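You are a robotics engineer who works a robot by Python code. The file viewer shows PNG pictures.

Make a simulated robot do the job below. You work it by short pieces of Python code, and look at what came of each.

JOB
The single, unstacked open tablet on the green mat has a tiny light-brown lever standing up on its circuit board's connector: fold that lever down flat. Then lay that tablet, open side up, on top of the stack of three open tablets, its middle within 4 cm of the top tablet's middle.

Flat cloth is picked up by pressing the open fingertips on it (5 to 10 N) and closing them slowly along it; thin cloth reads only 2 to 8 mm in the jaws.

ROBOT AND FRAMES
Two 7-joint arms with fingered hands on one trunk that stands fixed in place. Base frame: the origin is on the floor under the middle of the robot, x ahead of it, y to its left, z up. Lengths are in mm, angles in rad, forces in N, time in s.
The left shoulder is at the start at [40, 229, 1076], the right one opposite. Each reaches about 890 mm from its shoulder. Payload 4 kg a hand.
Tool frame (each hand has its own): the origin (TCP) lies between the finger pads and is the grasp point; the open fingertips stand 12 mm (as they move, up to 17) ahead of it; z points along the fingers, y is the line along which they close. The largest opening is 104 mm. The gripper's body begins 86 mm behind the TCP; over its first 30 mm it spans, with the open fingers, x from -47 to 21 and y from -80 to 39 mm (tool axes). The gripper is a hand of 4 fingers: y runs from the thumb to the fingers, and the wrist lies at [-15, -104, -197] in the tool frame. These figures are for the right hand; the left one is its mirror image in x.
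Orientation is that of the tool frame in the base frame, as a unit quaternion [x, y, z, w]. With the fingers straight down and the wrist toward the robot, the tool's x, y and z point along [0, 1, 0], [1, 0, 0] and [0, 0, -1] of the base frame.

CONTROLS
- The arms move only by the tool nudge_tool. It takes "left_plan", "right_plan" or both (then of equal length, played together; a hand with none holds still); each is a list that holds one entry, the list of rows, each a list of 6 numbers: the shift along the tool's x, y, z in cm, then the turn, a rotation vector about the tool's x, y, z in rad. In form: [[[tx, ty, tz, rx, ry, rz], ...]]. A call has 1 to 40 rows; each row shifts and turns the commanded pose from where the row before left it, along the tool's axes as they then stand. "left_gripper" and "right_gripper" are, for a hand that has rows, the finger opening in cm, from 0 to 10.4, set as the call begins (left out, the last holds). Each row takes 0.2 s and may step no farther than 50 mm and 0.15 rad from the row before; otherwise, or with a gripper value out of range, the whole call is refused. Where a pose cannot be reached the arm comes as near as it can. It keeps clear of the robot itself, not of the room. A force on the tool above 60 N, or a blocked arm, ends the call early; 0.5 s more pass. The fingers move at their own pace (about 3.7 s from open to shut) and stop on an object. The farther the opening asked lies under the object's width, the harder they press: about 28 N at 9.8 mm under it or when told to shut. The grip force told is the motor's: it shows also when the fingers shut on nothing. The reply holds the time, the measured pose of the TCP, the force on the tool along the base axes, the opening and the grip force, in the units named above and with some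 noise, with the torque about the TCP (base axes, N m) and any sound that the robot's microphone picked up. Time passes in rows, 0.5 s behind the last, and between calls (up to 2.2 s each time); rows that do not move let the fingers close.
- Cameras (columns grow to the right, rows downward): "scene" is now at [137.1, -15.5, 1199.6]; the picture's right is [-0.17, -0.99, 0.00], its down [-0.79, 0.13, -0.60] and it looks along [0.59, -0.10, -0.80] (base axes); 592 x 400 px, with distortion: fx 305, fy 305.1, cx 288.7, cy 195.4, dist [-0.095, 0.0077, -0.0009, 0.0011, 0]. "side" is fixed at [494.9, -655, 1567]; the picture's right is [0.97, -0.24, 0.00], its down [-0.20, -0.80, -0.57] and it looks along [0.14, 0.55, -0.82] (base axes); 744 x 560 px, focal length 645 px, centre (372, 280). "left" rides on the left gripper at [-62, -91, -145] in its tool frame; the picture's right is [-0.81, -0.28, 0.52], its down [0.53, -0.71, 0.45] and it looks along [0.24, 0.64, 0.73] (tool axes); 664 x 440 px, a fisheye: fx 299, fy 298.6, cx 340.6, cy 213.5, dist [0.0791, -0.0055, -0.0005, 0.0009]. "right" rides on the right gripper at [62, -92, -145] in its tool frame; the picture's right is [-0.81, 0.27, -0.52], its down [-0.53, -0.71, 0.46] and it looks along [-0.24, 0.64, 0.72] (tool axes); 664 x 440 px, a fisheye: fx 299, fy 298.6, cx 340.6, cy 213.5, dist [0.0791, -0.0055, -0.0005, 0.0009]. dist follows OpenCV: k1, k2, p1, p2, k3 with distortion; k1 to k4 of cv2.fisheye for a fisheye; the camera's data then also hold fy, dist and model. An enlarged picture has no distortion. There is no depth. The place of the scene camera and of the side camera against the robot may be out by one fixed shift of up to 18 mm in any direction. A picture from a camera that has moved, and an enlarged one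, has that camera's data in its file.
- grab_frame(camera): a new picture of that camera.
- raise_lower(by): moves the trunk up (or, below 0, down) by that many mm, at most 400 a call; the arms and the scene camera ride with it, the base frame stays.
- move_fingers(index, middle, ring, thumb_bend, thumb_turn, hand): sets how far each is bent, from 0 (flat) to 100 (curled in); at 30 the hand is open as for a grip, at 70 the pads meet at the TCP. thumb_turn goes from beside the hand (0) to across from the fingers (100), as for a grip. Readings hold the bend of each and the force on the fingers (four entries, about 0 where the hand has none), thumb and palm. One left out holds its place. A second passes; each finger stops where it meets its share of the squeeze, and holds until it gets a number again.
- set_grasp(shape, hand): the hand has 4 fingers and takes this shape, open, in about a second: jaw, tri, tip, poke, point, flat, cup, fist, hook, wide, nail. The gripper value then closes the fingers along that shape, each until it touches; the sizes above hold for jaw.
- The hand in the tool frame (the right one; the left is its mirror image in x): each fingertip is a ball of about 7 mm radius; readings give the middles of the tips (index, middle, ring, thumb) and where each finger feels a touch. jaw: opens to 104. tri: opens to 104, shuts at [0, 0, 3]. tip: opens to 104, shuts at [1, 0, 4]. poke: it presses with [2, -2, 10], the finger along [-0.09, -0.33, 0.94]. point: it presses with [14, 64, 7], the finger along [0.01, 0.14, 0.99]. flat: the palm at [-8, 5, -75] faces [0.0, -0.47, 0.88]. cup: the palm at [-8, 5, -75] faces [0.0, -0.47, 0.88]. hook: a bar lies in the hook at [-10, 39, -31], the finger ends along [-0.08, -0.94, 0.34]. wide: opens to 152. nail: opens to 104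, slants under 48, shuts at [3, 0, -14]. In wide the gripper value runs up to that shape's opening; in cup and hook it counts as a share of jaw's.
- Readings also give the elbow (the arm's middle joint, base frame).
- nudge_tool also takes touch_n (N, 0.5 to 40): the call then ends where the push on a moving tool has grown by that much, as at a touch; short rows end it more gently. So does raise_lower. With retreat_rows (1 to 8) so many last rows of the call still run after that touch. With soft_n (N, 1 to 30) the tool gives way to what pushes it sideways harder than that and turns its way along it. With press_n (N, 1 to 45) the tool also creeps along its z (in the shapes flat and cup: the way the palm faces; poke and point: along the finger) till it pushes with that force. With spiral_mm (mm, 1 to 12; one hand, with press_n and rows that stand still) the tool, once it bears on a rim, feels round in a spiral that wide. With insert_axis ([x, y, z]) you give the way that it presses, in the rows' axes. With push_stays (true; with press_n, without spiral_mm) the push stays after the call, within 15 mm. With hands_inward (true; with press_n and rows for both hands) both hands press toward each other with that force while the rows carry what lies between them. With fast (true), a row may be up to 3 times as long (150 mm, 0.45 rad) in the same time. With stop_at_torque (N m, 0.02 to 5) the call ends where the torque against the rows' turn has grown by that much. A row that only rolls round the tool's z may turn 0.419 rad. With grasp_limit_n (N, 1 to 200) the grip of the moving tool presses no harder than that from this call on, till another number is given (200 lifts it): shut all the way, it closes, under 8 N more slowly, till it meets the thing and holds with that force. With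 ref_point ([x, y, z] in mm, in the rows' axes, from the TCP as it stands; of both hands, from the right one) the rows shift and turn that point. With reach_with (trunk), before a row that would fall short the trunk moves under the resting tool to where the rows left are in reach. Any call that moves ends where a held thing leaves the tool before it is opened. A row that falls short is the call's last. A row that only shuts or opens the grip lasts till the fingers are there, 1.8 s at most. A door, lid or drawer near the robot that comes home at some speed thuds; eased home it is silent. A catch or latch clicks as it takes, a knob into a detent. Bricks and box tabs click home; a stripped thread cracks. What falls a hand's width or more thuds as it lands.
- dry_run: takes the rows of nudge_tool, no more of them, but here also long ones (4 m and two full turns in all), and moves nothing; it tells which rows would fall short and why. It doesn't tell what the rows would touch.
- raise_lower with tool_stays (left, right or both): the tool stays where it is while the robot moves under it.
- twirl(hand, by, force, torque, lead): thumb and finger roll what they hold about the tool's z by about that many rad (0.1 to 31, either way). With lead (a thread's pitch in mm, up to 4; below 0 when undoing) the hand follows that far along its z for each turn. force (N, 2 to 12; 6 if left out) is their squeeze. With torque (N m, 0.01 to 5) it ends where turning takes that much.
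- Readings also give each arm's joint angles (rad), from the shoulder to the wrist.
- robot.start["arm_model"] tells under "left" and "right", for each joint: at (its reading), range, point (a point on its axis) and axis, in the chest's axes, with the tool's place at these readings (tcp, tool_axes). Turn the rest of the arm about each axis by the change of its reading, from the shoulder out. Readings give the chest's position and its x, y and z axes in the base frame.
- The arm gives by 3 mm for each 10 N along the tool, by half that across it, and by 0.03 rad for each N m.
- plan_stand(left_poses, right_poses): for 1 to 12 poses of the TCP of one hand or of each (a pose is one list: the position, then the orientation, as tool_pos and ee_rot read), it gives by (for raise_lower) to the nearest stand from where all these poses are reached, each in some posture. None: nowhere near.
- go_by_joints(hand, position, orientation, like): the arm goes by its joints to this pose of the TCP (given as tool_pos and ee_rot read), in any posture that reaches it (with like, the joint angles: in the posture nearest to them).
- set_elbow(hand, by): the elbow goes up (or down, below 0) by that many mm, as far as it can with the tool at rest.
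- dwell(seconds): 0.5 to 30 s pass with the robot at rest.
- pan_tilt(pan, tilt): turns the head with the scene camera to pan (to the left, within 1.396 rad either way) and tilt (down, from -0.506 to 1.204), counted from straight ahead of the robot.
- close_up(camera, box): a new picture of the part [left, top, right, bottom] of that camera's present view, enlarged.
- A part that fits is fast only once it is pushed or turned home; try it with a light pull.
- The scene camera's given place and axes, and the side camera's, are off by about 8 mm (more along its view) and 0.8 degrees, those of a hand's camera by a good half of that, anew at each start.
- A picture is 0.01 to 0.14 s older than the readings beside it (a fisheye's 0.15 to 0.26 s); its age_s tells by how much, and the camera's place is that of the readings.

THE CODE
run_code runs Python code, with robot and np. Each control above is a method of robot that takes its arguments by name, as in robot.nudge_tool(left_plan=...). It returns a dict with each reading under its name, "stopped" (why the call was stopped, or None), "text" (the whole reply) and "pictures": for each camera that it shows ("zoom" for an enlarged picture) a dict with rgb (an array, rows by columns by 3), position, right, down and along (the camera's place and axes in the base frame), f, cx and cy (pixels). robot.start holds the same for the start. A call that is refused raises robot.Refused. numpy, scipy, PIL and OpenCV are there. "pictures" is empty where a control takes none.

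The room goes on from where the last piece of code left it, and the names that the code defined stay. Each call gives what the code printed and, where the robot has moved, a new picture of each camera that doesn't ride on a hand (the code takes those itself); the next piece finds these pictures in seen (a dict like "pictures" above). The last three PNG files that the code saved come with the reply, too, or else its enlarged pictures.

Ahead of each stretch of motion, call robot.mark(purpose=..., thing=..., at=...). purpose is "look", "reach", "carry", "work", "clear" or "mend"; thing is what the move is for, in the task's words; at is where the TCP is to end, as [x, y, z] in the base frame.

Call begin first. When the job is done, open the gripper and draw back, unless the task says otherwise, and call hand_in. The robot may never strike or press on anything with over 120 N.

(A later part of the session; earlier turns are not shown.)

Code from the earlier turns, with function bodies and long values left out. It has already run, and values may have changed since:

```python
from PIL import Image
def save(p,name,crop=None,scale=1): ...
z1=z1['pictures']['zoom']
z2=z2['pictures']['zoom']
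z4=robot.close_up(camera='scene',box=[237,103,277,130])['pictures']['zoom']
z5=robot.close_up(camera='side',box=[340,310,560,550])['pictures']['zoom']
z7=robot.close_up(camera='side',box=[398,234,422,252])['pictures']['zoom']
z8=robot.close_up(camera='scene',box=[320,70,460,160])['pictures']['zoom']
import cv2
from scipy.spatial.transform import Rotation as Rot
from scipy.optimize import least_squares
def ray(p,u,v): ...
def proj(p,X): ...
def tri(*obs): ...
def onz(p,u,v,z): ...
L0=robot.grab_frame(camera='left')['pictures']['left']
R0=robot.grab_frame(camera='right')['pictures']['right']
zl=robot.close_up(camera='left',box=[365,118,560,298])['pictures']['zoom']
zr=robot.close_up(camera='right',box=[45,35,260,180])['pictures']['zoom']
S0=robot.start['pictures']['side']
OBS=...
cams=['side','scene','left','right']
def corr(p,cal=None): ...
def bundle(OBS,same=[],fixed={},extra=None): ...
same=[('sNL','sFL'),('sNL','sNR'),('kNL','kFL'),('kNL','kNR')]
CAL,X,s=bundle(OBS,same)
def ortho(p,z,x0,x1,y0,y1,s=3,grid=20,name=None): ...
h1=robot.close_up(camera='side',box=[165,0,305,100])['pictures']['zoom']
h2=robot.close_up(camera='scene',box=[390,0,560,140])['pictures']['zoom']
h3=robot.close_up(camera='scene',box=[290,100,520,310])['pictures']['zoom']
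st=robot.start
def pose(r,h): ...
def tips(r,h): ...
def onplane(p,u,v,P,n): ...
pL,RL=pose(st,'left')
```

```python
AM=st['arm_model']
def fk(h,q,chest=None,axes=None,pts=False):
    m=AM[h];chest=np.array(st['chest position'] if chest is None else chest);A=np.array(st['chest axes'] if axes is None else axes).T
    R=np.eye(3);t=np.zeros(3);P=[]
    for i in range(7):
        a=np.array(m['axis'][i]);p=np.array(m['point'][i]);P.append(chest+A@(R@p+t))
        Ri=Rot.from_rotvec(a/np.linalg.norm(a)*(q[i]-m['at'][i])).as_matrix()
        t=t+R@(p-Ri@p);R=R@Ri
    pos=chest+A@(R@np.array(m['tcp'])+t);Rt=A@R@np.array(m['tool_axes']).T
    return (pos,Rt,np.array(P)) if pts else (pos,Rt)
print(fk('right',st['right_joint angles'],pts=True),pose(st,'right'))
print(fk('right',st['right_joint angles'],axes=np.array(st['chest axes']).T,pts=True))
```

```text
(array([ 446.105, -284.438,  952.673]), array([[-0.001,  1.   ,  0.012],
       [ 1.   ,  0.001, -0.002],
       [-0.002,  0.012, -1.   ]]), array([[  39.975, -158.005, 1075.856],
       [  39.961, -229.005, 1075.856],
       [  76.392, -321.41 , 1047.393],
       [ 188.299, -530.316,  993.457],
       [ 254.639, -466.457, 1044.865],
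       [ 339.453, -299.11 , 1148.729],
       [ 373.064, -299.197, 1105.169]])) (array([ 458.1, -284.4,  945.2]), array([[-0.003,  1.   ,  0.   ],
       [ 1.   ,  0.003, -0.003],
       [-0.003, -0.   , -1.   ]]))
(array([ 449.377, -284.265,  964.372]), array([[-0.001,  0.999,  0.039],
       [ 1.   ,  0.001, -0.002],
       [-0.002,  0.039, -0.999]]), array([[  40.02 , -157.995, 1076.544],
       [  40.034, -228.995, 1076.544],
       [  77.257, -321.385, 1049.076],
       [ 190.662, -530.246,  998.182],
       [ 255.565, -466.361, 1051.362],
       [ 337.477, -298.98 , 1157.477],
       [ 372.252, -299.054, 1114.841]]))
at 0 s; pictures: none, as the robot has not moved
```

```python
def Rz(d): return Rot.from_euler('z',d,degrees=True).as_matrix()
def Ry(d): return Rot.from_euler('y',d,degrees=True).as_matrix()
def Rx(d): return Rot.from_euler('x',d,degrees=True).as_matrix()
Rdown=np.array([[0,1,0],[1,0,0],[0,0,-1.]]).T
Rft=np.array([[0,1,0],[0,0,1],[1,0,0.]]).T   # fingers on top
Rtt=np.array([[0,-1,0],[0,0,-1],[1,0,0.]]).T # thumb on top
def rows_from(poses):
    out=[]
    for (p0,R0_),(p1,R1) in zip(poses[:-1],poses[1:]):
        out.append([float(v) for v in np.r_[R0_.T@(np.array(p1)-p0)/10,Rot.from_matrix(R0_.T@R1).as_rotvec()]])
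    return out
def P7(p,R): return [float(v) for v in np.r_[p,Rot.from_matrix(R).as_quat()]]
def iks(h,p,R,dz=0,n=25,seed=0):
    rg=np.array(AM[h]['range']);rs=np.random.RandomState(seed);out=[]
    ch=np.array(st['chest position'])+[0,0,dz]
    for k in range(n):
        q0=rg[:,0]+rs.rand(7)*(rg[:,1]-rg[:,0])
        def f(q):
            pp,RR=fk(h,q,ch);return np.r_[(pp-p)/100,Rot.from_matrix(R.T@RR).as_rotvec()*3,0.02*((q-rg.mean(1))/(rg[:,1]-rg[:,0])*2)**3]
        s=least_squares(f,q0,bounds=(rg[:,0],rg[:,1]),max_nfev=60)
        if np.abs(s.fun[:6]).max()<0.02:
            m=np.minimum(s.x-rg[:,0],rg[:,1]-s.x).min()
            if not any(np.abs(s.x-o[1]).max()<0.5 for o in out): out.append((m,s.x,fk(h,s.x,ch,pts=True)[2]))
    return sorted(out,key=lambda o:-o[0])
pR,RR=pose(st,'right')
poke=(np.array([704,-60,768.]),Rdown)
for nm,Rb,pitch in [('ft',Rft,0),('ft',Rft,15),('ft',Rft,-15),('tt',Rtt,0),('tt',Rtt,15),('tt',Rtt,-15)]:
    g=(np.array([586,-22,754.]),Rz(14.7)@Ry(pitch)@Rb);pl=(np.array([573,-375,778.]),Rz(6)@Ry(pitch)@Rb)
    pre=(g[0]+[-60,-15,10],g[1])
    print('=====',nm,pitch)
    d=robot.dry_run(right_plan=[rows_from([(pR,RR),poke,(poke[0]+[-40,0,80],Rdown),pre,g,(g[0]+[0,0,50],g[1]),pl,(pl[0]+[-70,0,0],pl[1])])])
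    print(d['text'])
    print(robot.plan_stand(right_poses=[P7(*g),P7(*pl),P7(*pre)])['text'])
    for pp in (g,pl):
        for o in iks('right',*pp,n=8)[:3]: print('  m %.2f'%o[0],o[1],'elbow',o[2][3].round(),'wrist',o[2][5].round())
```

```text
===== ft 0
every row is in reach
right fingertips at the last pose, as now bent (base frame): [[504.0, -369.0, 837.0], [507.0, -386.0, 838.0], [505.0, -403.0, 838.0], [504.0, -375.0, 720.0]]
by: -100.0
  m 0.57 [ 0.64   0.33  -1.465  1.225 -1.755 -1.327  2.429] elbow [ 243. -312.  809.] wrist [399. -87. 650.]
  m 0.52 [ 0.242  0.115 -0.679  1.225  0.585  0.922 -0.42 ] elbow [ 145. -250.  747.] wrist [399. -87. 650.]
  m 0.96 [ 0.036  0.555 -0.195  1.335  0.506  0.914  0.081] elbow [  80. -405.  781.] wrist [ 378. -411.  674.]
  m 0.29 [ 0.241 -0.114  0.788  1.335  2.167 -1.104 -2.181] elbow [ 143. -211.  746.] wrist [ 378. -411.  674.]
  m 0.00 [ 0.027  0.508 -0.126  1.335 -2.732 -0.891 -3.002] elbow [  78. -393.  774.] wrist [ 378. -411.  674.]
===== ft 15
every row is in reach
right fingertips at the last pose, as now bent (base frame): [[519.0, -367.0, 834.0], [522.0, -384.0, 835.0], [520.0, -401.0, 836.0], [488.0, -377.0, 722.0]]
by: -100.0
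  m 0.84 [ 0.608  0.441 -1.377  1.515 -1.504 -1.068  2.166] elbow [ 230. -349.  813.] wrist [379. -92. 704.]
  m 0.49 [ 0.11   0.091 -0.53   1.515  0.7    0.467 -0.617] elbow [ 104. -245.  736.] wrist [379. -92. 704.]
  m 0.92 [-0.065  0.688 -0.189  1.591  0.766  0.555 -0.105] elbow [  52. -443.  805.] wrist [ 358. -413.  728.]
  m 0.40 [ 0.072 -0.006  0.566  1.59   2.029 -0.72  -1.911] elbow [  90. -243.  734.] wrist [ 358. -413.  728.]
  m 0.00 [-0.083  0.555 -0.036  1.59  -2.72  -0.474 -3.002] elbow [  46. -410.  781.] wrist [ 358. -413.  728.]
===== ft -15
every row is in reach
right fingertips at the last pose, as now bent (base frame): [[489.0, -370.0, 836.0], [492.0, -387.0, 837.0], [489.0, -405.0, 836.0], [519.0, -373.0, 723.0]]
by: -200.0
  m 0.45 [ 0.455  0.053 -0.902  0.786  0.663  1.431 -0.328] elbow [ 209. -223.  774.] wrist [432. -78. 602.]
  m 0.32 [ 0.64   0.131 -1.435  0.786 -1.963 -1.605  2.682] elbow [ 250. -244.  801.] wrist [432. -78. 602.]
  m 0.71 [ 0.2    0.38  -0.093  0.987  0.264  1.3    0.239] elbow [ 133. -354.  767.] wrist [ 412. -407.  626.]
  m 0.29 [ 0.446 -0.107  1.033  0.986  2.171 -1.511 -2.339] elbow [ 203. -218.  771.] wrist [ 412. -407.  626.]
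  m 0.00 [ 0.22   0.474 -0.289  0.986 -2.67  -1.338 -3.002] elbow [ 136. -378.  779.] wrist [ 412. -407.  626.]
===== tt 0
right hand would fall short: row 3, 4, 5, 6 (row 3: the arm would meet the robot's body; short by 22.0 mm and 0.384 rad; another posture of the arm reaches the last pose; with reach_with the robot looks for a place from which the rows are in reach)
right fingertips at the last pose, as now bent (base frame): [[505.0, -381.0, 721.0], [504.0, -364.0, 720.0], [499.0, -347.0, 720.0], [504.0, -375.0, 838.0]]
by: 0.0
  m 0.67 [ 0.955  0.475 -1.496  1.846  0.1   -1.171 -1.815] elbow [ 303. -360.  893.] wrist [391. -57. 858.]
  m 0.00 [ 1.79   0.043 -2.566  1.843 -2.862  0.97   2.431] elbow [ 382. -227. 1126.] wrist [392. -55. 860.]
  m 0.54 [ 0.848  1.295 -1.338  1.972  0.271 -0.612 -1.908] elbow [ 136. -552. 1000.] wrist [ 375. -381.  882.]
  m 0.28 [ 0.016  0.723 -0.053  1.972 -2.587  0.945  0.246] elbow [  74. -456.  817.] wrist [ 375. -381.  882.]
  m 0.10 [ 1.782 -0.21   2.465  1.972 -0.472 -1.247  0.727] elbow [ 378. -176. 1124.] wrist [ 375. -381.  882.]
===== tt 15
right hand would fall short: row 3, 4, 5, 6 (row 3: the arm would meet the robot's body; short by 24.0 mm and 0.419 rad; another posture of the arm reaches the last pose; with reach_with the robot looks for a place from which the rows are in reach)
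right fingertips at the last pose, as now bent (base frame): [[490.0, -382.0, 722.0], [489.0, -365.0, 721.0], [484.0, -349.0, 722.0], [519.0, -373.0, 836.0]]
by: 0.0
  m 0.71 [ 1.188  0.447 -1.612  1.806  0.547 -1.212 -1.854] elbow [ 340. -351.  954.] wrist [424. -49. 906.]
  m 0.31 [ 1.313  0.434 -1.765  1.806 -2.55   1.146  1.4  ] elbow [ 353. -347.  987.] wrist [424. -49. 906.]
  m 0.00 [ 0.225 -0.382 -0.215  1.806  2.862  1.434 -0.118] elbow [140. -95. 773.] wrist [424. -49. 906.]
  m 0.57 [ 1.101  1.27  -1.461  1.942  0.812 -0.798 -2.287] elbow [ 158. -549. 1020.] wrist [ 409. -377.  930.]
  m 0.53 [ 0.694  1.221 -0.968  1.942 -2.33   0.907  0.718] elbow [ 144. -544.  978.] wrist [ 409. -377.  930.]
  m 0.11 [ 1.905 -0.232  2.452  1.942 -0.804 -0.967  0.93 ] elbow [ 369. -169. 1165.] wrist [ 409. -377.  930.]
===== tt -15
right hand would fall short: row 3, 4, 5, 6 (row 3: the arm would meet the robot's body; short by 27.0 mm and 0.489 rad; another posture of the arm reaches the last pose; with reach_with the robot looks for a place from which the rows are in reach)
right fingertips at the last pose, as now bent (base frame): [[520.0, -379.0, 724.0], [520.0, -362.0, 723.0], [514.0, -346.0, 722.0], [489.0, -377.0, 837.0]]
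by: 0.0
  m 0.72 [ 0.664  0.45  -1.296  1.793 -0.36  -1.018 -1.82 ] elbow [ 246. -352.  827.] wrist [372. -63. 804.]
  m 0.10 [ 0.413  0.34  -0.97   1.793  2.759  0.916  1.007] elbow [ 189. -320.  778.] wrist [372. -63. 804.]
  m 0.60 [ 0.37   1.21  -0.921  1.918 -0.344 -0.526 -1.547] elbow [ 109. -543.  948.] wrist [ 355. -383.  828.]
  m 0.35 [-0.043  0.258  0.267  1.918 -2.509  0.79  -0.358] elbow [  55. -325.  744.] wrist [ 355. -383.  828.]
  m 0.22 [ 0.856  1.269 -1.513  1.918  2.647  0.6    1.905] elbow [ 140. -549.  991.] wrist [ 355. -383.  828.]
at 0 s; pictures: scene, side
```

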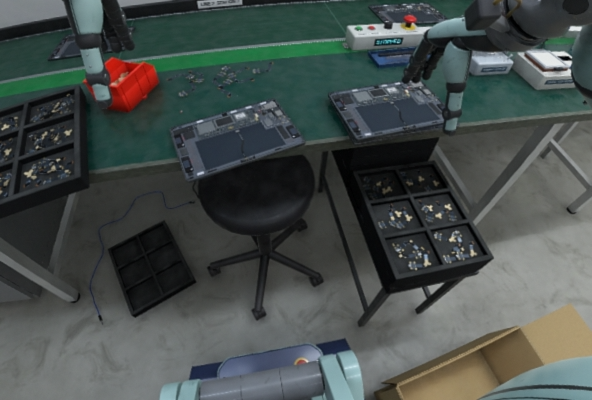

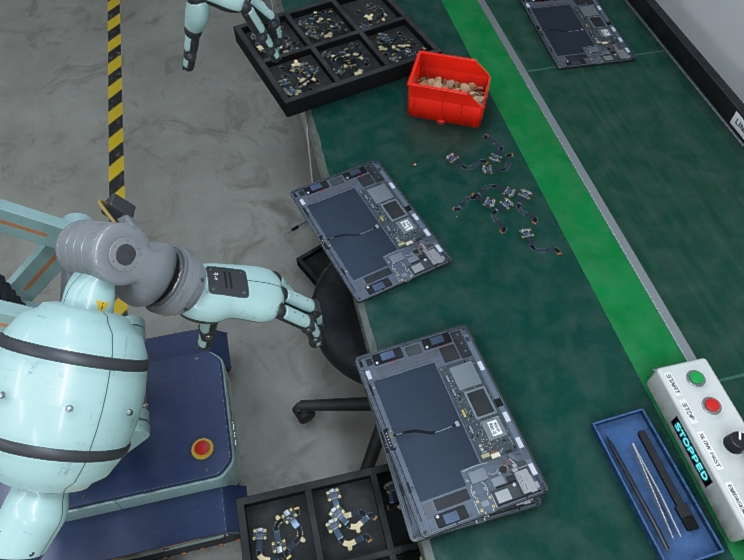

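```python
robot.mark(purpose='reach',thing='light-brown lever',at=[706,-59,770])
r=robot.set_grasp(shape='poke',hand='right')
print(r['text'])
R1=robot.grab_frame(camera='right')['pictures']['right'];R1['cam']='right';save(R1,'R1.png')
h4=robot.close_up(camera='side',box=[190,255,340,370])['pictures']['zoom'];h4['cam']='side';save(h4,'h4.png')
h5=robot.close_up(camera='scene',box=[390,10,520,130])['pictures']['zoom'];h5['cam']='scene';save(h5,'h5.png')
print(proj(corr(R1),tips(r,'right')),proj(corr(h5),tips(r,'right')))
r_poke0=r
```

```text
t: 1.6
left_tool_pos: [486.2, 106.9, 1022.8]
left_ee_rot: [0.708, 0.706, -0.001, -0.001]
left_force: [0.3, -0.6, 0.5]
left_ft_torque: [0.01, -0.02, 0.01]
left_finger_gap: 103.8
left_grip_force: 0.0
left_shape: jaw
left_bend: [30.0, 30.0, 30.0, 30.0, 97.0]
left_finger forces: [0.1, 0.0, 0.1, 0.1, 0.0, 0.1]
left_fingertips: [[-5.5, 57.7, 3.0], [10.8, 58.5, 3.8], [27.8, 59.7, 0.7], [0.4, -58.4, 3.0]]
left_joint angles: [1.794, 0.693, -1.335, 2.133, 1.262, -1.702, 1.379]
left_elbow: [315.1, 427.2, 1144.6]
right_tool_pos: [459.2, -284.8, 945.1]
right_ee_rot: [0.706, 0.708, -0.002, 0.0]
right_force: [-0.5, -0.5, 0.4]
right_ft_torque: [0.02, 0.03, 0.01]
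right_finger_gap: 0.0
right_grip_force: 0.1
right_shape: poke
right_bend: [65.0, 92.0, 92.0, 100.0, 93.0]
right_finger forces: [0.1, 0.1, 0.0, 0.0, 0.0, 0.0]
right_fingertips: [[2.2, 8.5, 4.7], [-9.0, -3.9, -44.4], [-24.7, -5.9, -50.8], [11.6, 0.7, -38.2]]
right_joint angles: [0.906, 1.108, -0.524, 2.335, 1.08, -1.714, 0.904]
right_elbow: [185.7, -532.0, 992.3]
trunk travel left (down, up): [-281.0, 226.0]
chest position: [14.4, -0.1, 1075.5]
chest axes: [[0.9999, -0.0002, -0.0135], [0.0002, 1.0, 0.0], [0.0135, 0.0, 0.9999]]
head pan, tilt: [-0.169, 0.913]
[[344.745 260.507]
 [408.768 257.476]
 [439.632 271.066]
 [370.997 234.377]] [[181.474 306.144]
 [260.855 221.298]
 [304.259 205.774]
 [205.282 233.928]]
at 2 s; pictures: scene, side, R1.png, h4.png, h5.png
```

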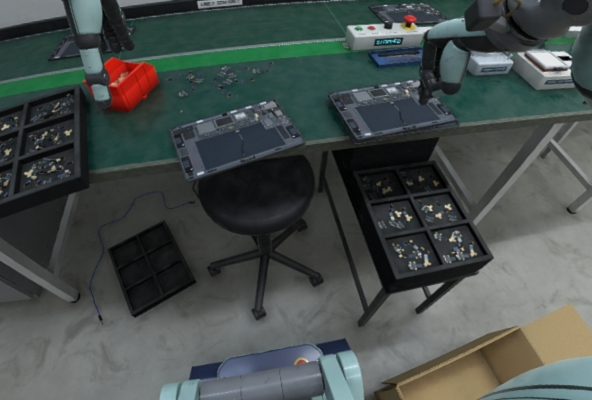

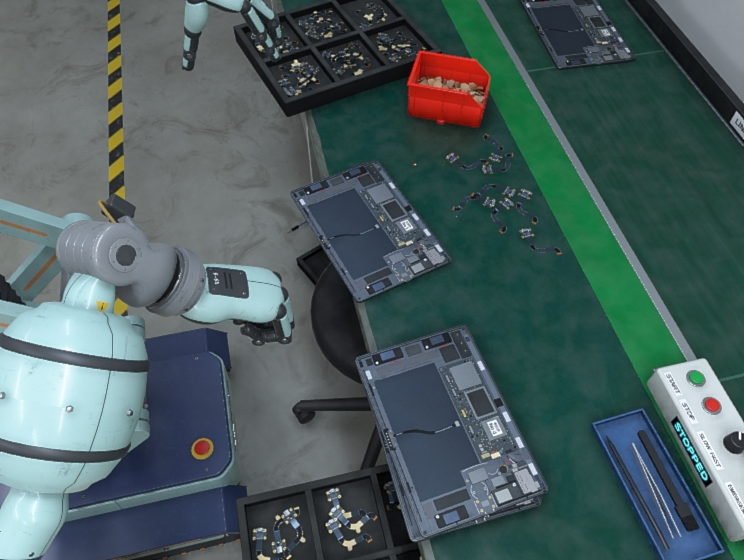

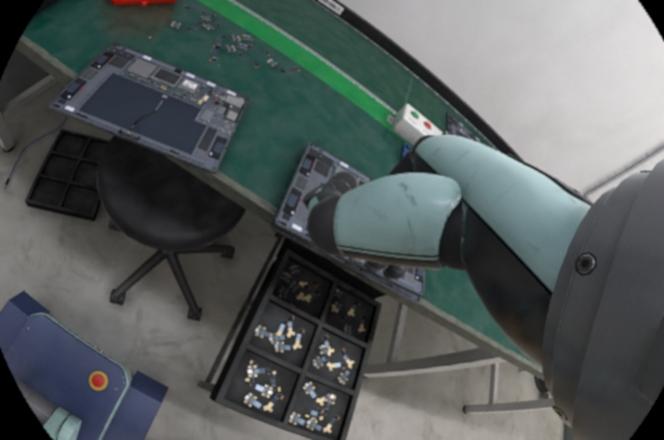

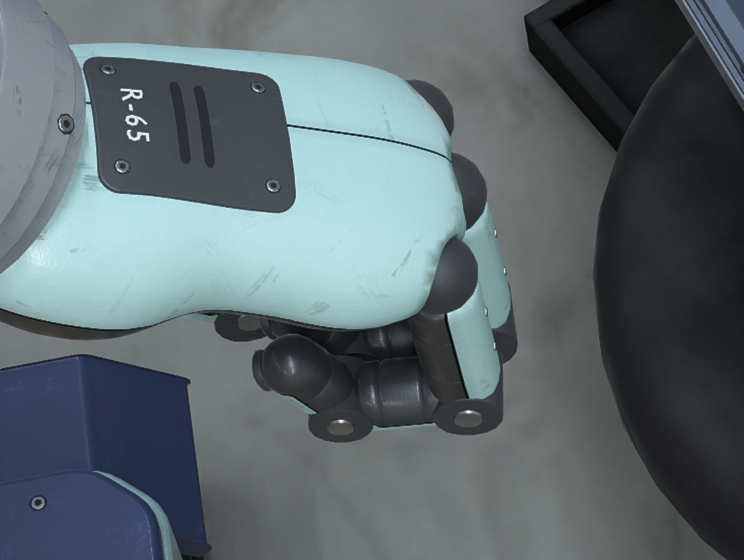

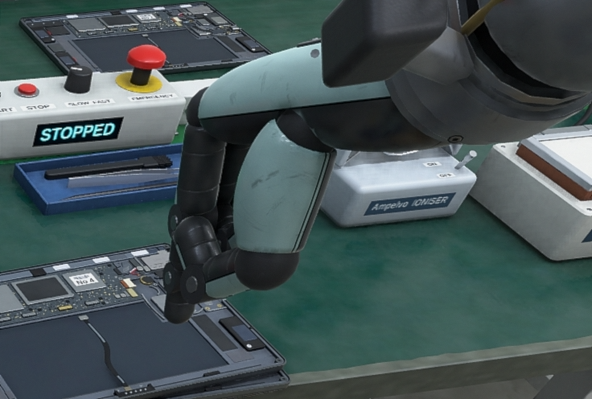

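```python
g=robot.grab_frame(camera='right');print(g.keys(),g['text'])
def cu(cam,box,name=None):
    p=robot.close_up(camera=cam,box=[int(round(b)) for b in box])['pictures']['zoom'];p['cam']=cam
    if name: save(p,name)
    return p
def gf(cam,name=None):
    p=robot.grab_frame(camera=cam)['pictures'][cam];p['cam']=cam
    if name: save(p,name)
    return p
h6=cu('right',[280,190,400,310],'h6.png')
h7=cu('scene',[400,60,480,115],'h7.png')
d=robot.dry_run(right_plan=[[[0,0,0,0,0,0]]]);print(d)
```

```text
dict_keys(['stopped', 'text', 'taken', 'pictures']) taken
{'stopped': None, 'text': 'every row is in reach\nright fingertips at the last pose, as now bent (base frame): [[465.0, -282.0, 941.0], [453.0, -293.0, 991.0], [450.0, -309.0, 997.0], [458.0, -273.0, 984.0]]', 'every row is in reach': '', 'right fingertips at the last pose, as now bent (base frame)': [[465.0, -282.0, 941.0], [453.0, -293.0, 991.0], [450.0, -309.0, 997.0], [458.0, -273.0, 984.0]], 'pictures': {}}
at 2 s; pictures: scene, side, h6.png, h7.png
```

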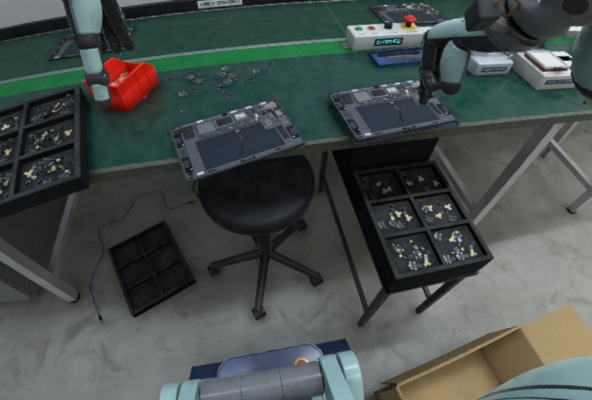

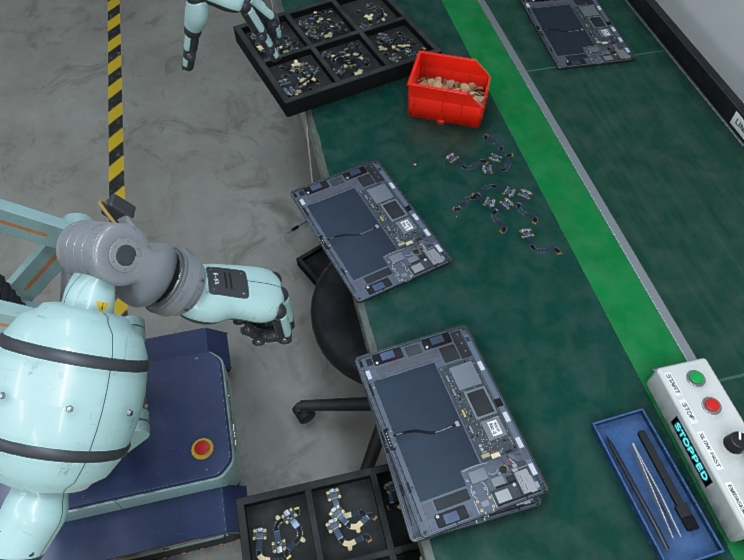

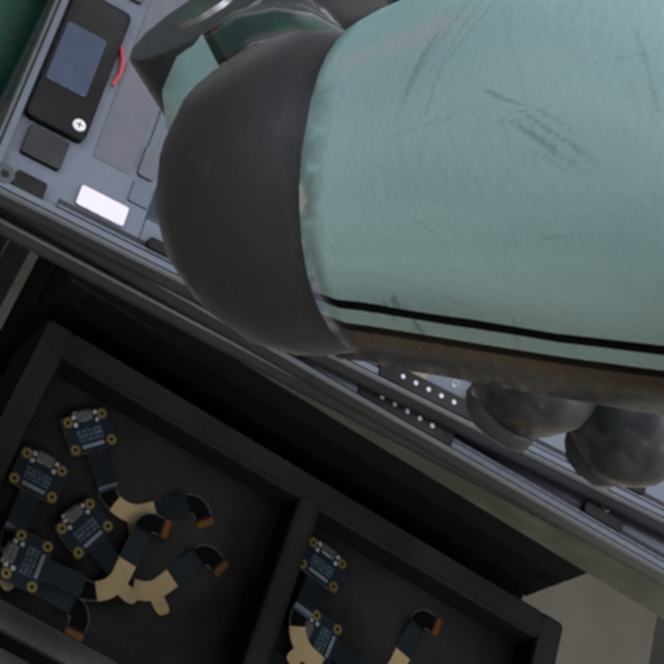

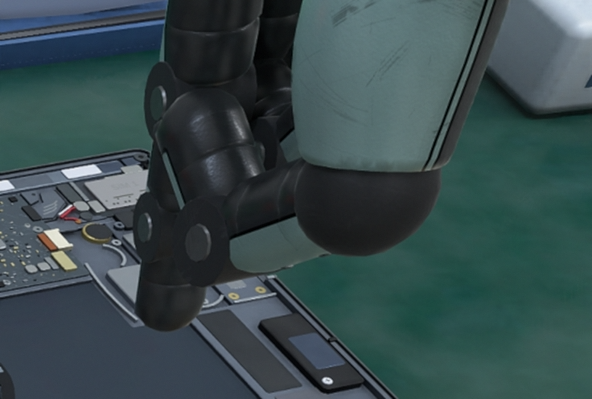

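```python
from scipy.spatial.transform import Slerp
from scipy.special import comb
def bez(P,t):
    P=np.array(P,float);n=len(P)-1
    return sum(comb(n,i)*(1-t)**(n-i)*t**i*P[i] for i in range(n+1))
def prof(n,a=0.3):
    t=(np.arange(n)+0.5)/n
    v=np.minimum(1,np.minimum(t,1-t)/a);v=np.sin(v*np.pi/2)**1.5
    return np.r_[0,np.cumsum(v)/v.sum()]
def path(P,Rs,step=35,ang=0.12,nmin=2):
    sl=Slerp(np.linspace(0,1,len(Rs)),Rot.from_matrix(np.array(Rs))) if not callable(Rs) else None
    for n in range(nmin,80):
        ps=[(bez(P,t),Rs(t) if sl is None else sl(min(1,t)).as_matrix()) for t in prof(n)]
        rw=np.array(rows_from(ps))
        if np.linalg.norm(rw[:,:3],axis=1).max()*10<=step and np.linalg.norm(rw[:,3:],axis=1).max()<=ang: break
    return rw.tolist(),ps
def show(r,h='right'):
    p,R=pose(r,h)
    print('t',r['t'],'stopped',r['stopped'],'\npos',p,'z',R[:,2],'y',R[:,1],'\nF',r[h+'_force'],'T',r[h+'_ft_torque'],'gap',r[h+'_finger_gap'],'grip',r[h+'_grip_force'],'ff',r[h+'_finger forces'],'bend',r[h+'_bend'])
    print('tips',r[h+'_fingertips'],'\nworld',tips(r,h).round(1).tolist(),'\nq',r[h+'_joint angles'],'chest',r['chest position'])
    for k in r:
        if k not in st: print('  +',k,r[k])
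u=np.array([-np.sin(np.radians(14.7)),np.cos(np.radians(14.7)),0]);v=np.array([u[1],-u[0],0])
lever=np.array([705,-54.2,758.5])
Rp=Rz(45)@Ry(-12)@Rdown
tipT=np.array([2.5,0.5,3.5])
ball=lever-5*u+[0,0,7+18]
tgt=ball-Rp@tipT
p0,R0_=pose(r,'right')
rows,ps=path([p0,tgt+[-40,-35,90],tgt],[R0_,Rp])
print(len(rows),robot.dry_run(right_plan=[rows])['text'])
robot.mark(purpose='reach',thing='light-brown lever',at=tgt.round().tolist())
r=robot.nudge_tool(right_plan=[rows]);show(r);print(tgt)
def around(cam,P,w,name=None):
    full=gf(cam);c=proj(corr(full),P)[0];H,W=full['rgb'].shape[:2]
    hh=w if cam in('left','right') else w*H/W
    return cu(cam,[max(0,c[0]-w/2),max(0,c[1]-hh/2),min(W,c[0]+w/2),min(H,c[1]+hh/2)],name)
a1=around('scene',lever+[0,0,10],44,'a1.png');a2=around('left',lever+[0,0,10],50,'a2.png');a3=gf('right','a3.png')
print(proj(corr(a1),tips(r,'right')[0]),proj(corr(a2),tips(r,'right')[0]))
r_h=r
```

```text
19 every row is in reach
right fingertips at the last pose, as now bent (base frame): [[711.0, -54.0, 785.0], [703.0, -77.0, 832.0], [711.0, -92.0, 837.0], [693.0, -59.0, 826.0]]
t 6.4 stopped None 
pos [704.6 -60.5 789.2] z [ 0.151  0.146 -0.978] y [0.692 0.691 0.21 ] 
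F [0.0, -0.2, 0.0] T [-0.02, 0.03, -0.02] gap 0.0 grip 0.2 ff [0.0, 0.0, 0.0, 0.0, 0.0, 0.1] bend [71.0, 93.0, 95.0, 100.0, 100.0]
tips [[1.4, -2.0, 2.9], [-9.3, -3.7, -46.7], [-24.9, -6.8, -54.5], [5.2, -3.2, -41.6]] 
world [[702.7, -60.5, 785.9], [701.6, -76.5, 834.1], [709.3, -90.8, 841.1], [692.4, -65.1, 829.2]] 
q [1.009, 0.36, -0.859, 1.234, 1.061, -0.946, -0.223] chest [14.6, -0.1, 1075.5]
  + right joints allow a turn about the tool's z of [2.269, -0.698]
[707.176 -61.664 786.82 ]
[[322.841 117.714]] [[337.607 270.514]]
at 6 s; pictures: scene, side, a1.png, a2.png, a3.png
```

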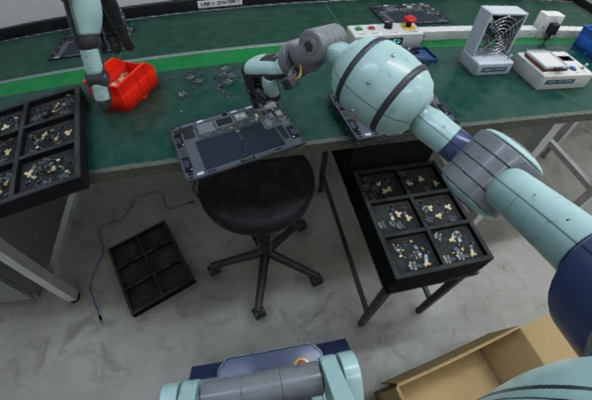

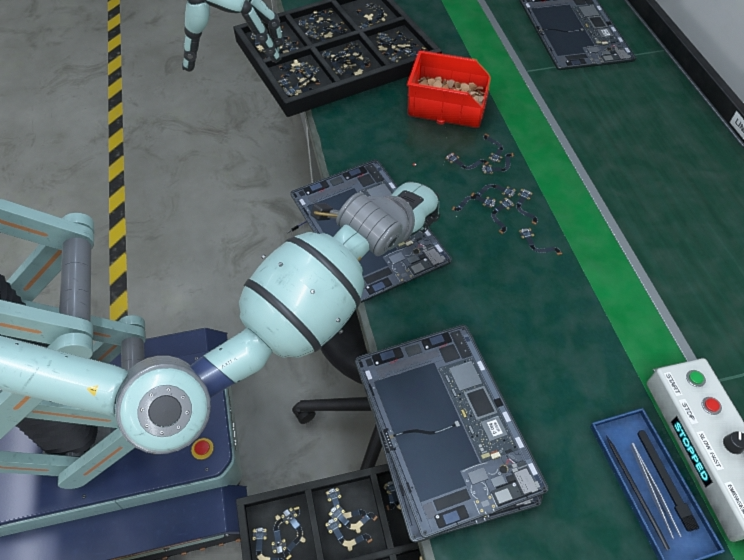

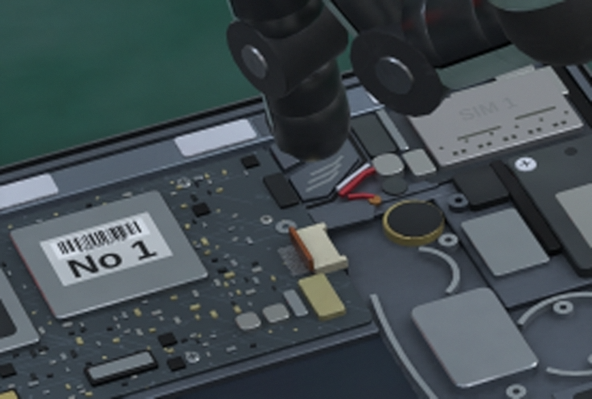

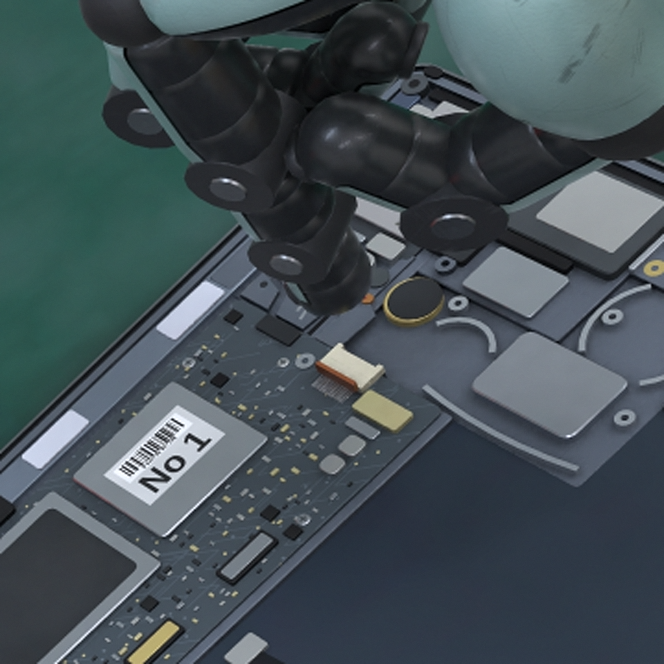

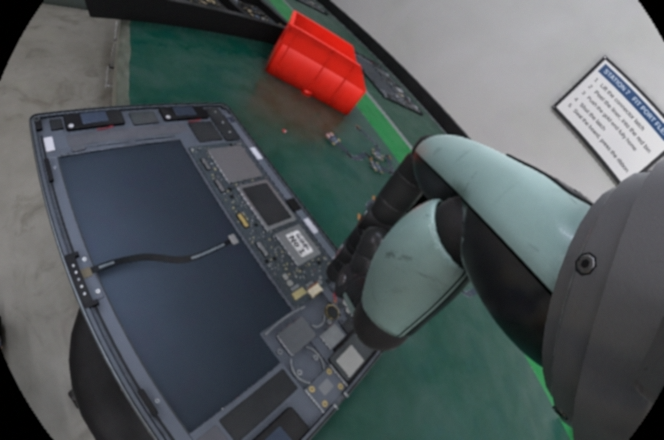

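```python
b1=cu('right',[285,250,355,320],'b1.png')
b2=around('left',lever+[0,0,10],22,'b2.png')
b3=cu('right',[30,90,260,300],'b3.png')
print(proj(corr(b1),[tips(r,'right')[0],lever]),proj(corr(b2),[tips(r,'right')[0],lever]))
print(proj(corr(b3),[X['sNL'],X['sFL'],X['plug']]))
print(b2['position'],b2['along'],a1['position'])
```

```text
[[513.311 223.425]
 [303.316 311.782]] [[347.007 264.414]
 [338.545 365.696]]
[[212.618 189.471]
 [477.233 198.99 ]
 [622.572 429.435]]
[ 395.3   46.5 1165.1] [ 0.644  0.243 -0.725] [ 137.3  -15.4 1199.6]
at 6 s; pictures: b1.png, b2.png, b3.png
```

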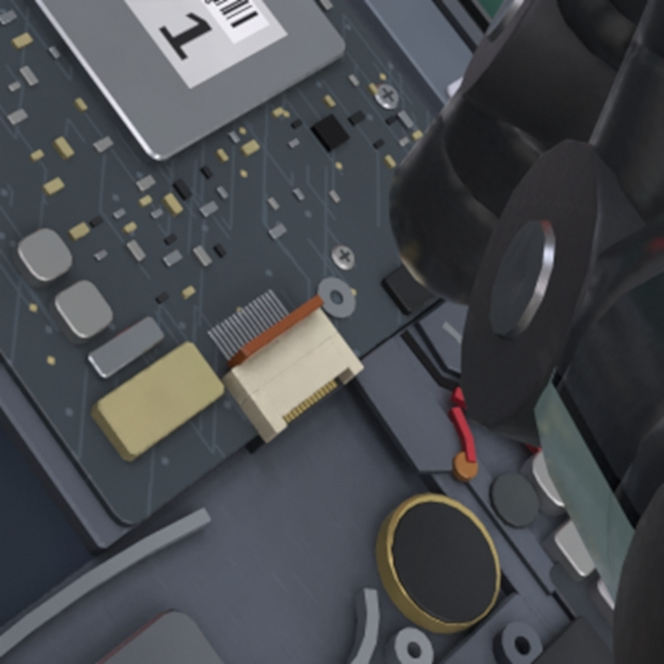

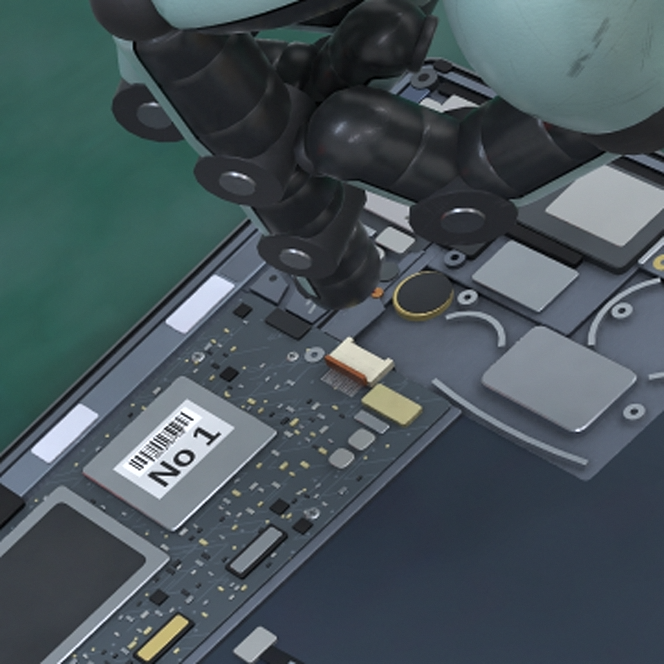

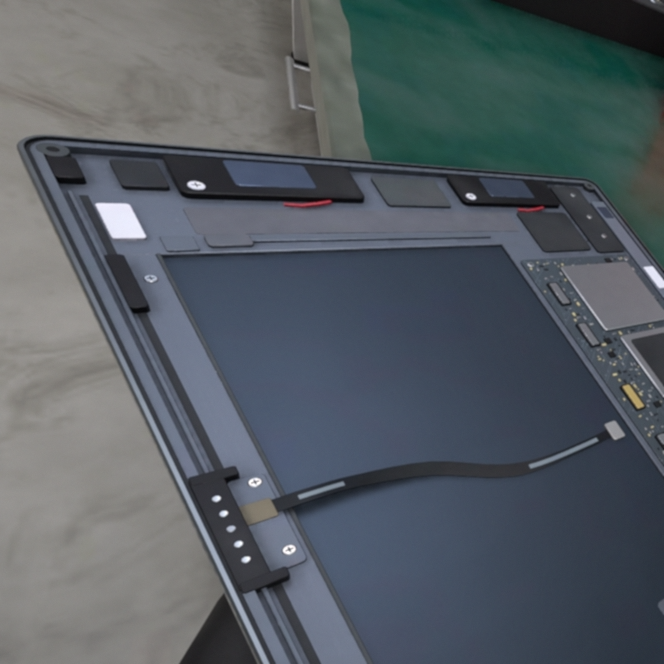

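```python
for p in (b2,a2): 
    for k in ('position','right','down','along'): p[k]=L0[k]
OBS['sNL'].append((b3,196,185));OBS['sFL'].append((b3,470,196));OBS['plug'].append((b3,614,430))
OBS.update({'lvN':[(b1,243,354),(z7,303,261),(b2,363,381),(a1,307,263)],
'lvF':[(b1,322,300),(z7,385,228),(b2,324,357),(a1,292,229)],
'bdN':[(b1,274,431),(z7,330,320),(b2,393,361),(a1,347,259)],
'bdF':[(b1,363,365),(z7,424,280),(b2,350,339),(a1,325,223)],
'bdN2':[(b1,224,375),(z7,300,277)],
'orange':[(b1,466,465),(z7,511,349),(b2,378,292),(a1,375,199)],
'motor':[(b1,440,566),(z7,473,412),(b2,422,294),(a1,414,219)],
'scr':[(b1,343,257),(z7,438,204),(b2,292,355),(a1,266,218)],
'yel':[(b1,160,402),(z7,236,296),(b2,391,403),(a1,322,295)],
'ball':[(b1,483,213),(b2,345,273),(a1,312,122)],
'Lth':[(h1,127,350)],'Lix':[(h1,587,305)],'Rth':[(h2,199,371)]})
fixed={'ball':tips(r,'right')[0],'Lth':tips(st,'left')[3],'Lix':tips(st,'left')[0],'Rth':tips(st,'right')[3]}
CAL,X,s=bundle(OBS,same+[('lvN','lvF'),('bdN','bdF')],fixed)
print(s.cost,np.abs(s.fun).max())
for c in cams: print(c,CAL[c])
for n in X: print(n,X[n],fixed.get(n,''))
lever=(X['lvN']+X['lvF'])/2
for n in ('lvN','lvF','bdN','bdF','bdN2','motor','yel','scr','ball'): d=X[n]-lever;print(n,np.round([d@u,d@v,d[2]],1))
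```

```text
58.24727076947325 3.2235967332658495
side [ 4.316  6.59  -8.745  0.001 -0.003 -0.01 ]
scene [12.932 -7.288 10.559 -0.     0.006  0.012]
left [-2.617 -0.85  -4.096 -0.001  0.005 -0.   ]
right [-1.174  0.398  4.781  0.005 -0.009 -0.001]
sNL [566.79   84.156 757.595] 
sFL [638.508 103.177 757.538] 
sNR [ 620.89  -127.603  757.558] 
sFR [720.306 -97.307 757.888] 
red [762.794 114.527 751.365] 
plug [663.803 -11.484 754.545] 
kNL [ 601.843 -263.285  772.373] 
kFL [ 676.283 -255.372  772.333] 
kNR [ 624.554 -481.442  772.431] 
kplug [ 683.382 -372.399  768.956] 
green [1004.104 -394.877  797.871] 
estop [257.999 -91.496 206.052] 
lvN [699.841 -56.857 758.83 ] 
lvF [709.248 -54.575 758.927] 
bdN [700.098 -63.164 758.198] 
bdF [710.738 -60.428 758.226] 
bdN2 [698.971 -57.492 756.895] 
orange [717.18  -70.272 757.002] 
motor [711.99  -76.406 755.121] 
scr [715.207 -50.903 756.84 ] 
yel [692.435 -58.083 757.082] 
ball [702.16  -60.155 786.447] [702.666 -60.468 785.94 ]
Lth [ 427.688  107.942 1018.776] [ 428.401  108.165 1019.   ]
Lix [ 544.463  101.128 1017.875] [ 544.484  101.937 1019.   ]
Rth [ 398.981 -285.208  943.622] [ 399.001 -284.673  943.101]
lvN [ 0.1 -4.8 -0. ]
lvF [-0.1  4.8  0. ]
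bdN [-6.1 -6.2 -0.7]
bdF [-6.1  4.8 -0.7]
bdN2 [-0.3 -5.8 -2. ]
motor [-21.9   2.   -3.8]
yel [  0.8 -12.3  -1.8]
scr [ 1.9 11.5 -2. ]
ball [-3.7 -3.4 27.6]
at 6 s; pictures: none, as the robot has not moved
```

```python
def lin(R,steps): return [[float(a) for a in np.r_[R.T@np.array(d,float)/10,0,0,0]] for d in steps]
p0,Rc=pose(r,'right')
d=(lever-6*u+[0,0,8.5])-X['ball'];print(d)
w=np.array([0.16,0.24,0.24,0.19,0.11,0.06])
steps=[d*k for k in w]+[[0,0,-0.5]]*12
robot.mark(purpose='reach',thing='light-brown lever',at=(p0+d+[0,0,-3]).round().tolist())
r=robot.nudge_tool(right_plan=[lin(Rc,steps)],touch_n=1.2);show(r)
d=tips(r,'right')[0]-lever;print(np.round([d@u,d@v,d[2]],1))
c1=around('scene',lever+[0,0,5],40,'c1.png');c2=around('left',lever+[0,0,5],22,'c2.png');c3=cu('right',[300,230,390,320],'c3.png')
```

```text
[  3.906  -1.364 -19.068]
t 10.0 stopped stopped in row 15 (right hand): the force on the tool changed by as much as was asked; the commanded pose now lies on the row's line, as far along as the tool got 
pos [709.6 -64.5 766.7] z [ 0.151  0.146 -0.978] y [0.69  0.692 0.21 ] 
F [-1.3, -0.6, 1.5] T [0.01, -0.01, -0.01] gap 0.0 grip 0.1 ff [2.2, 0.1, 0.0, 0.0, 0.0, 0.0] bend [71.0, 93.0, 95.0, 100.0, 100.0]
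tips [[2.9, 0.0, 2.9], [-9.3, -3.7, -46.7], [-24.9, -6.8, -54.5], [5.2, -3.2, -41.6]] 
world [[708.0, -62.0, 763.9], [706.6, -80.5, 811.6], [714.3, -94.8, 818.6], [697.4, -69.1, 806.7]] 
q [0.988, 0.344, -0.857, 1.178, 1.072, -0.906, -0.278] chest [14.3, -0.1, 1075.5]
  + right_touch [[6.3, 3.2, 12.0], None, None, None]
  + right joints allow a turn about the tool's z of [2.094, -0.698]
  + stopped in row 15 (right hand) the force on the tool changed by as much as was asked; the commanded pose now lies on the row's line, as far along as the tool got
[-7.   1.7  5. ]
at 10 s; pictures: scene, side, c1.png, c2.png, c3.png
```

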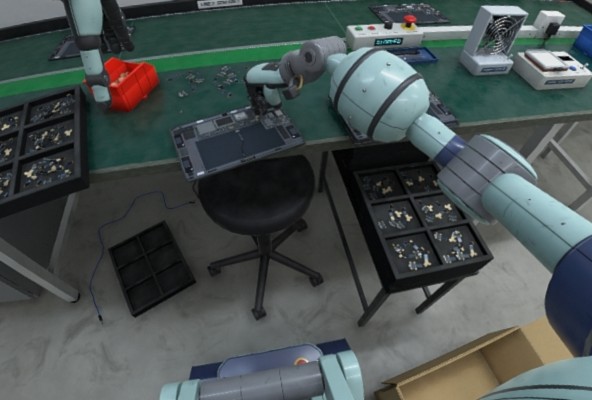

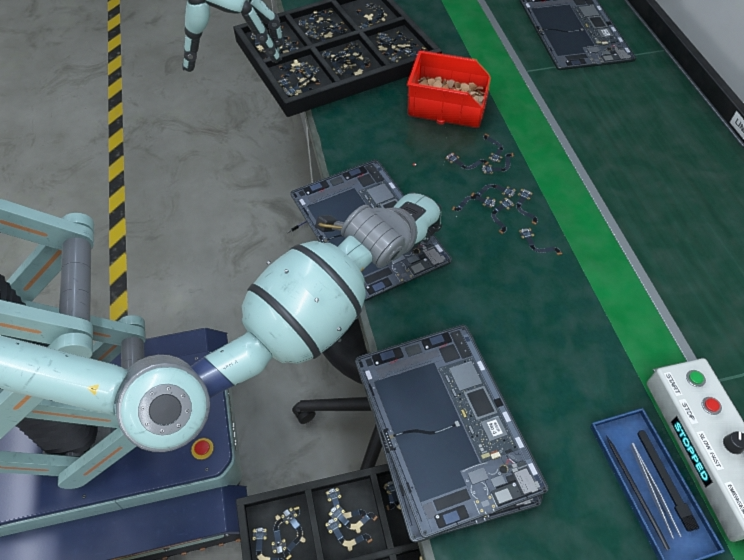

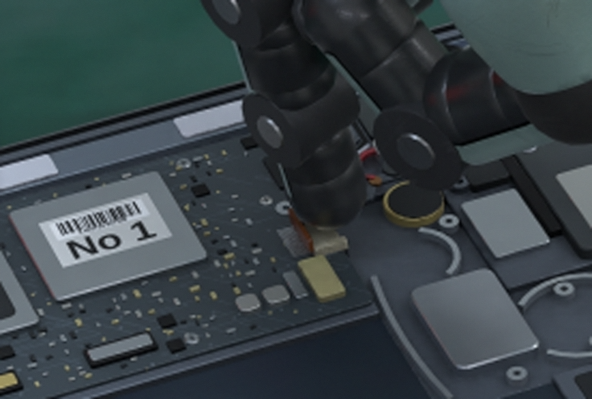

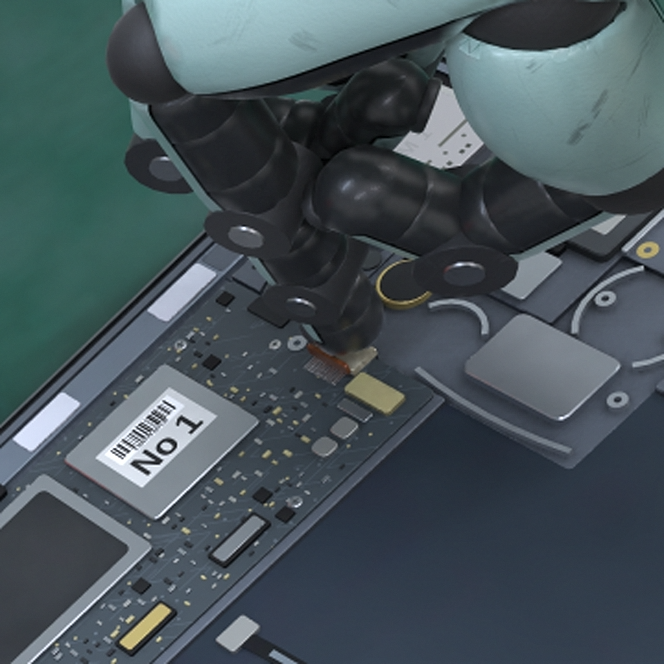

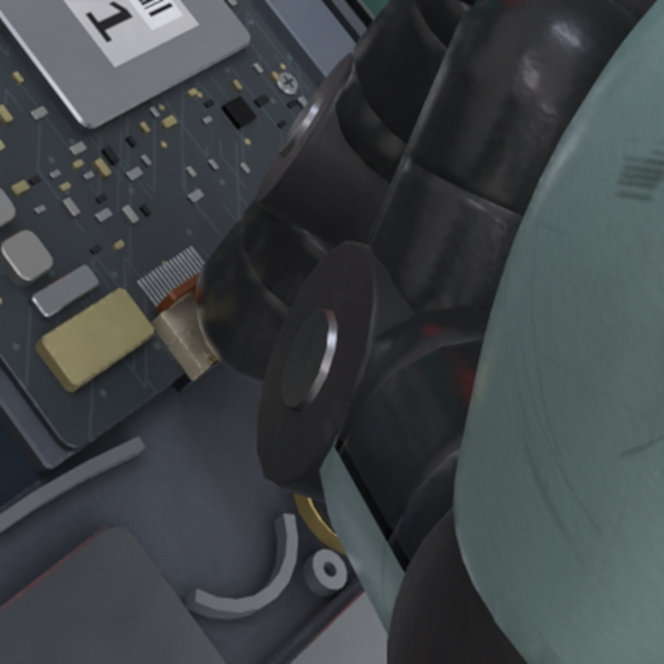

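```python
p0,Rc=pose(r,'right')
steps=[u*1.0-v*0.1]*10
robot.mark(purpose='work',thing='light-brown lever',at=(p0+10*u).round().tolist())
r=robot.nudge_tool(right_plan=[lin(Rc,steps)],touch_n=4);show(r)
d=tips(r,'right')[0]-lever;print(np.round([d@u,d@v,d[2]],1))
c1=around('scene',lever+[0,0,5],40,'c1.png');c2=around('left',lever+[0,0,5],22,'c2.png');c3=cu('right',[300,230,390,320],'c3.png')
```

```text
t 12.3 stopped None 
pos [706.8 -53.6 766.5] z [ 0.15   0.143 -0.978] y [0.692 0.692 0.207] 
F [0.6, -0.1, 1.7] T [0.01, -0.02, 0.01] gap 0.0 grip 0.1 ff [0.5, 0.0, 0.0, 0.1, 0.1, 0.0] bend [71.0, 93.0, 95.0, 100.0, 100.0]
tips [[3.0, -0.9, 3.2], [-9.3, -3.7, -46.7], [-24.9, -6.8, -54.5], [5.2, -3.2, -41.6]] 
world [[704.5, -51.6, 763.2], [703.8, -69.4, 811.5], [711.5, -83.7, 818.5], [694.7, -58.1, 806.5]] 
q [0.984, 0.333, -0.864, 1.192, 1.049, -0.906, -0.248] chest [14.6, -0.1, 1075.5]
  + right_touch [[-1.3, 0.2, 10.0], None, None, None]
  + right joints allow a turn about the tool's z of [2.094, -0.698]
[3.9 1.  4.3]
at 13 s; pictures: scene, side, c1.png, c2.png, c3.png
```

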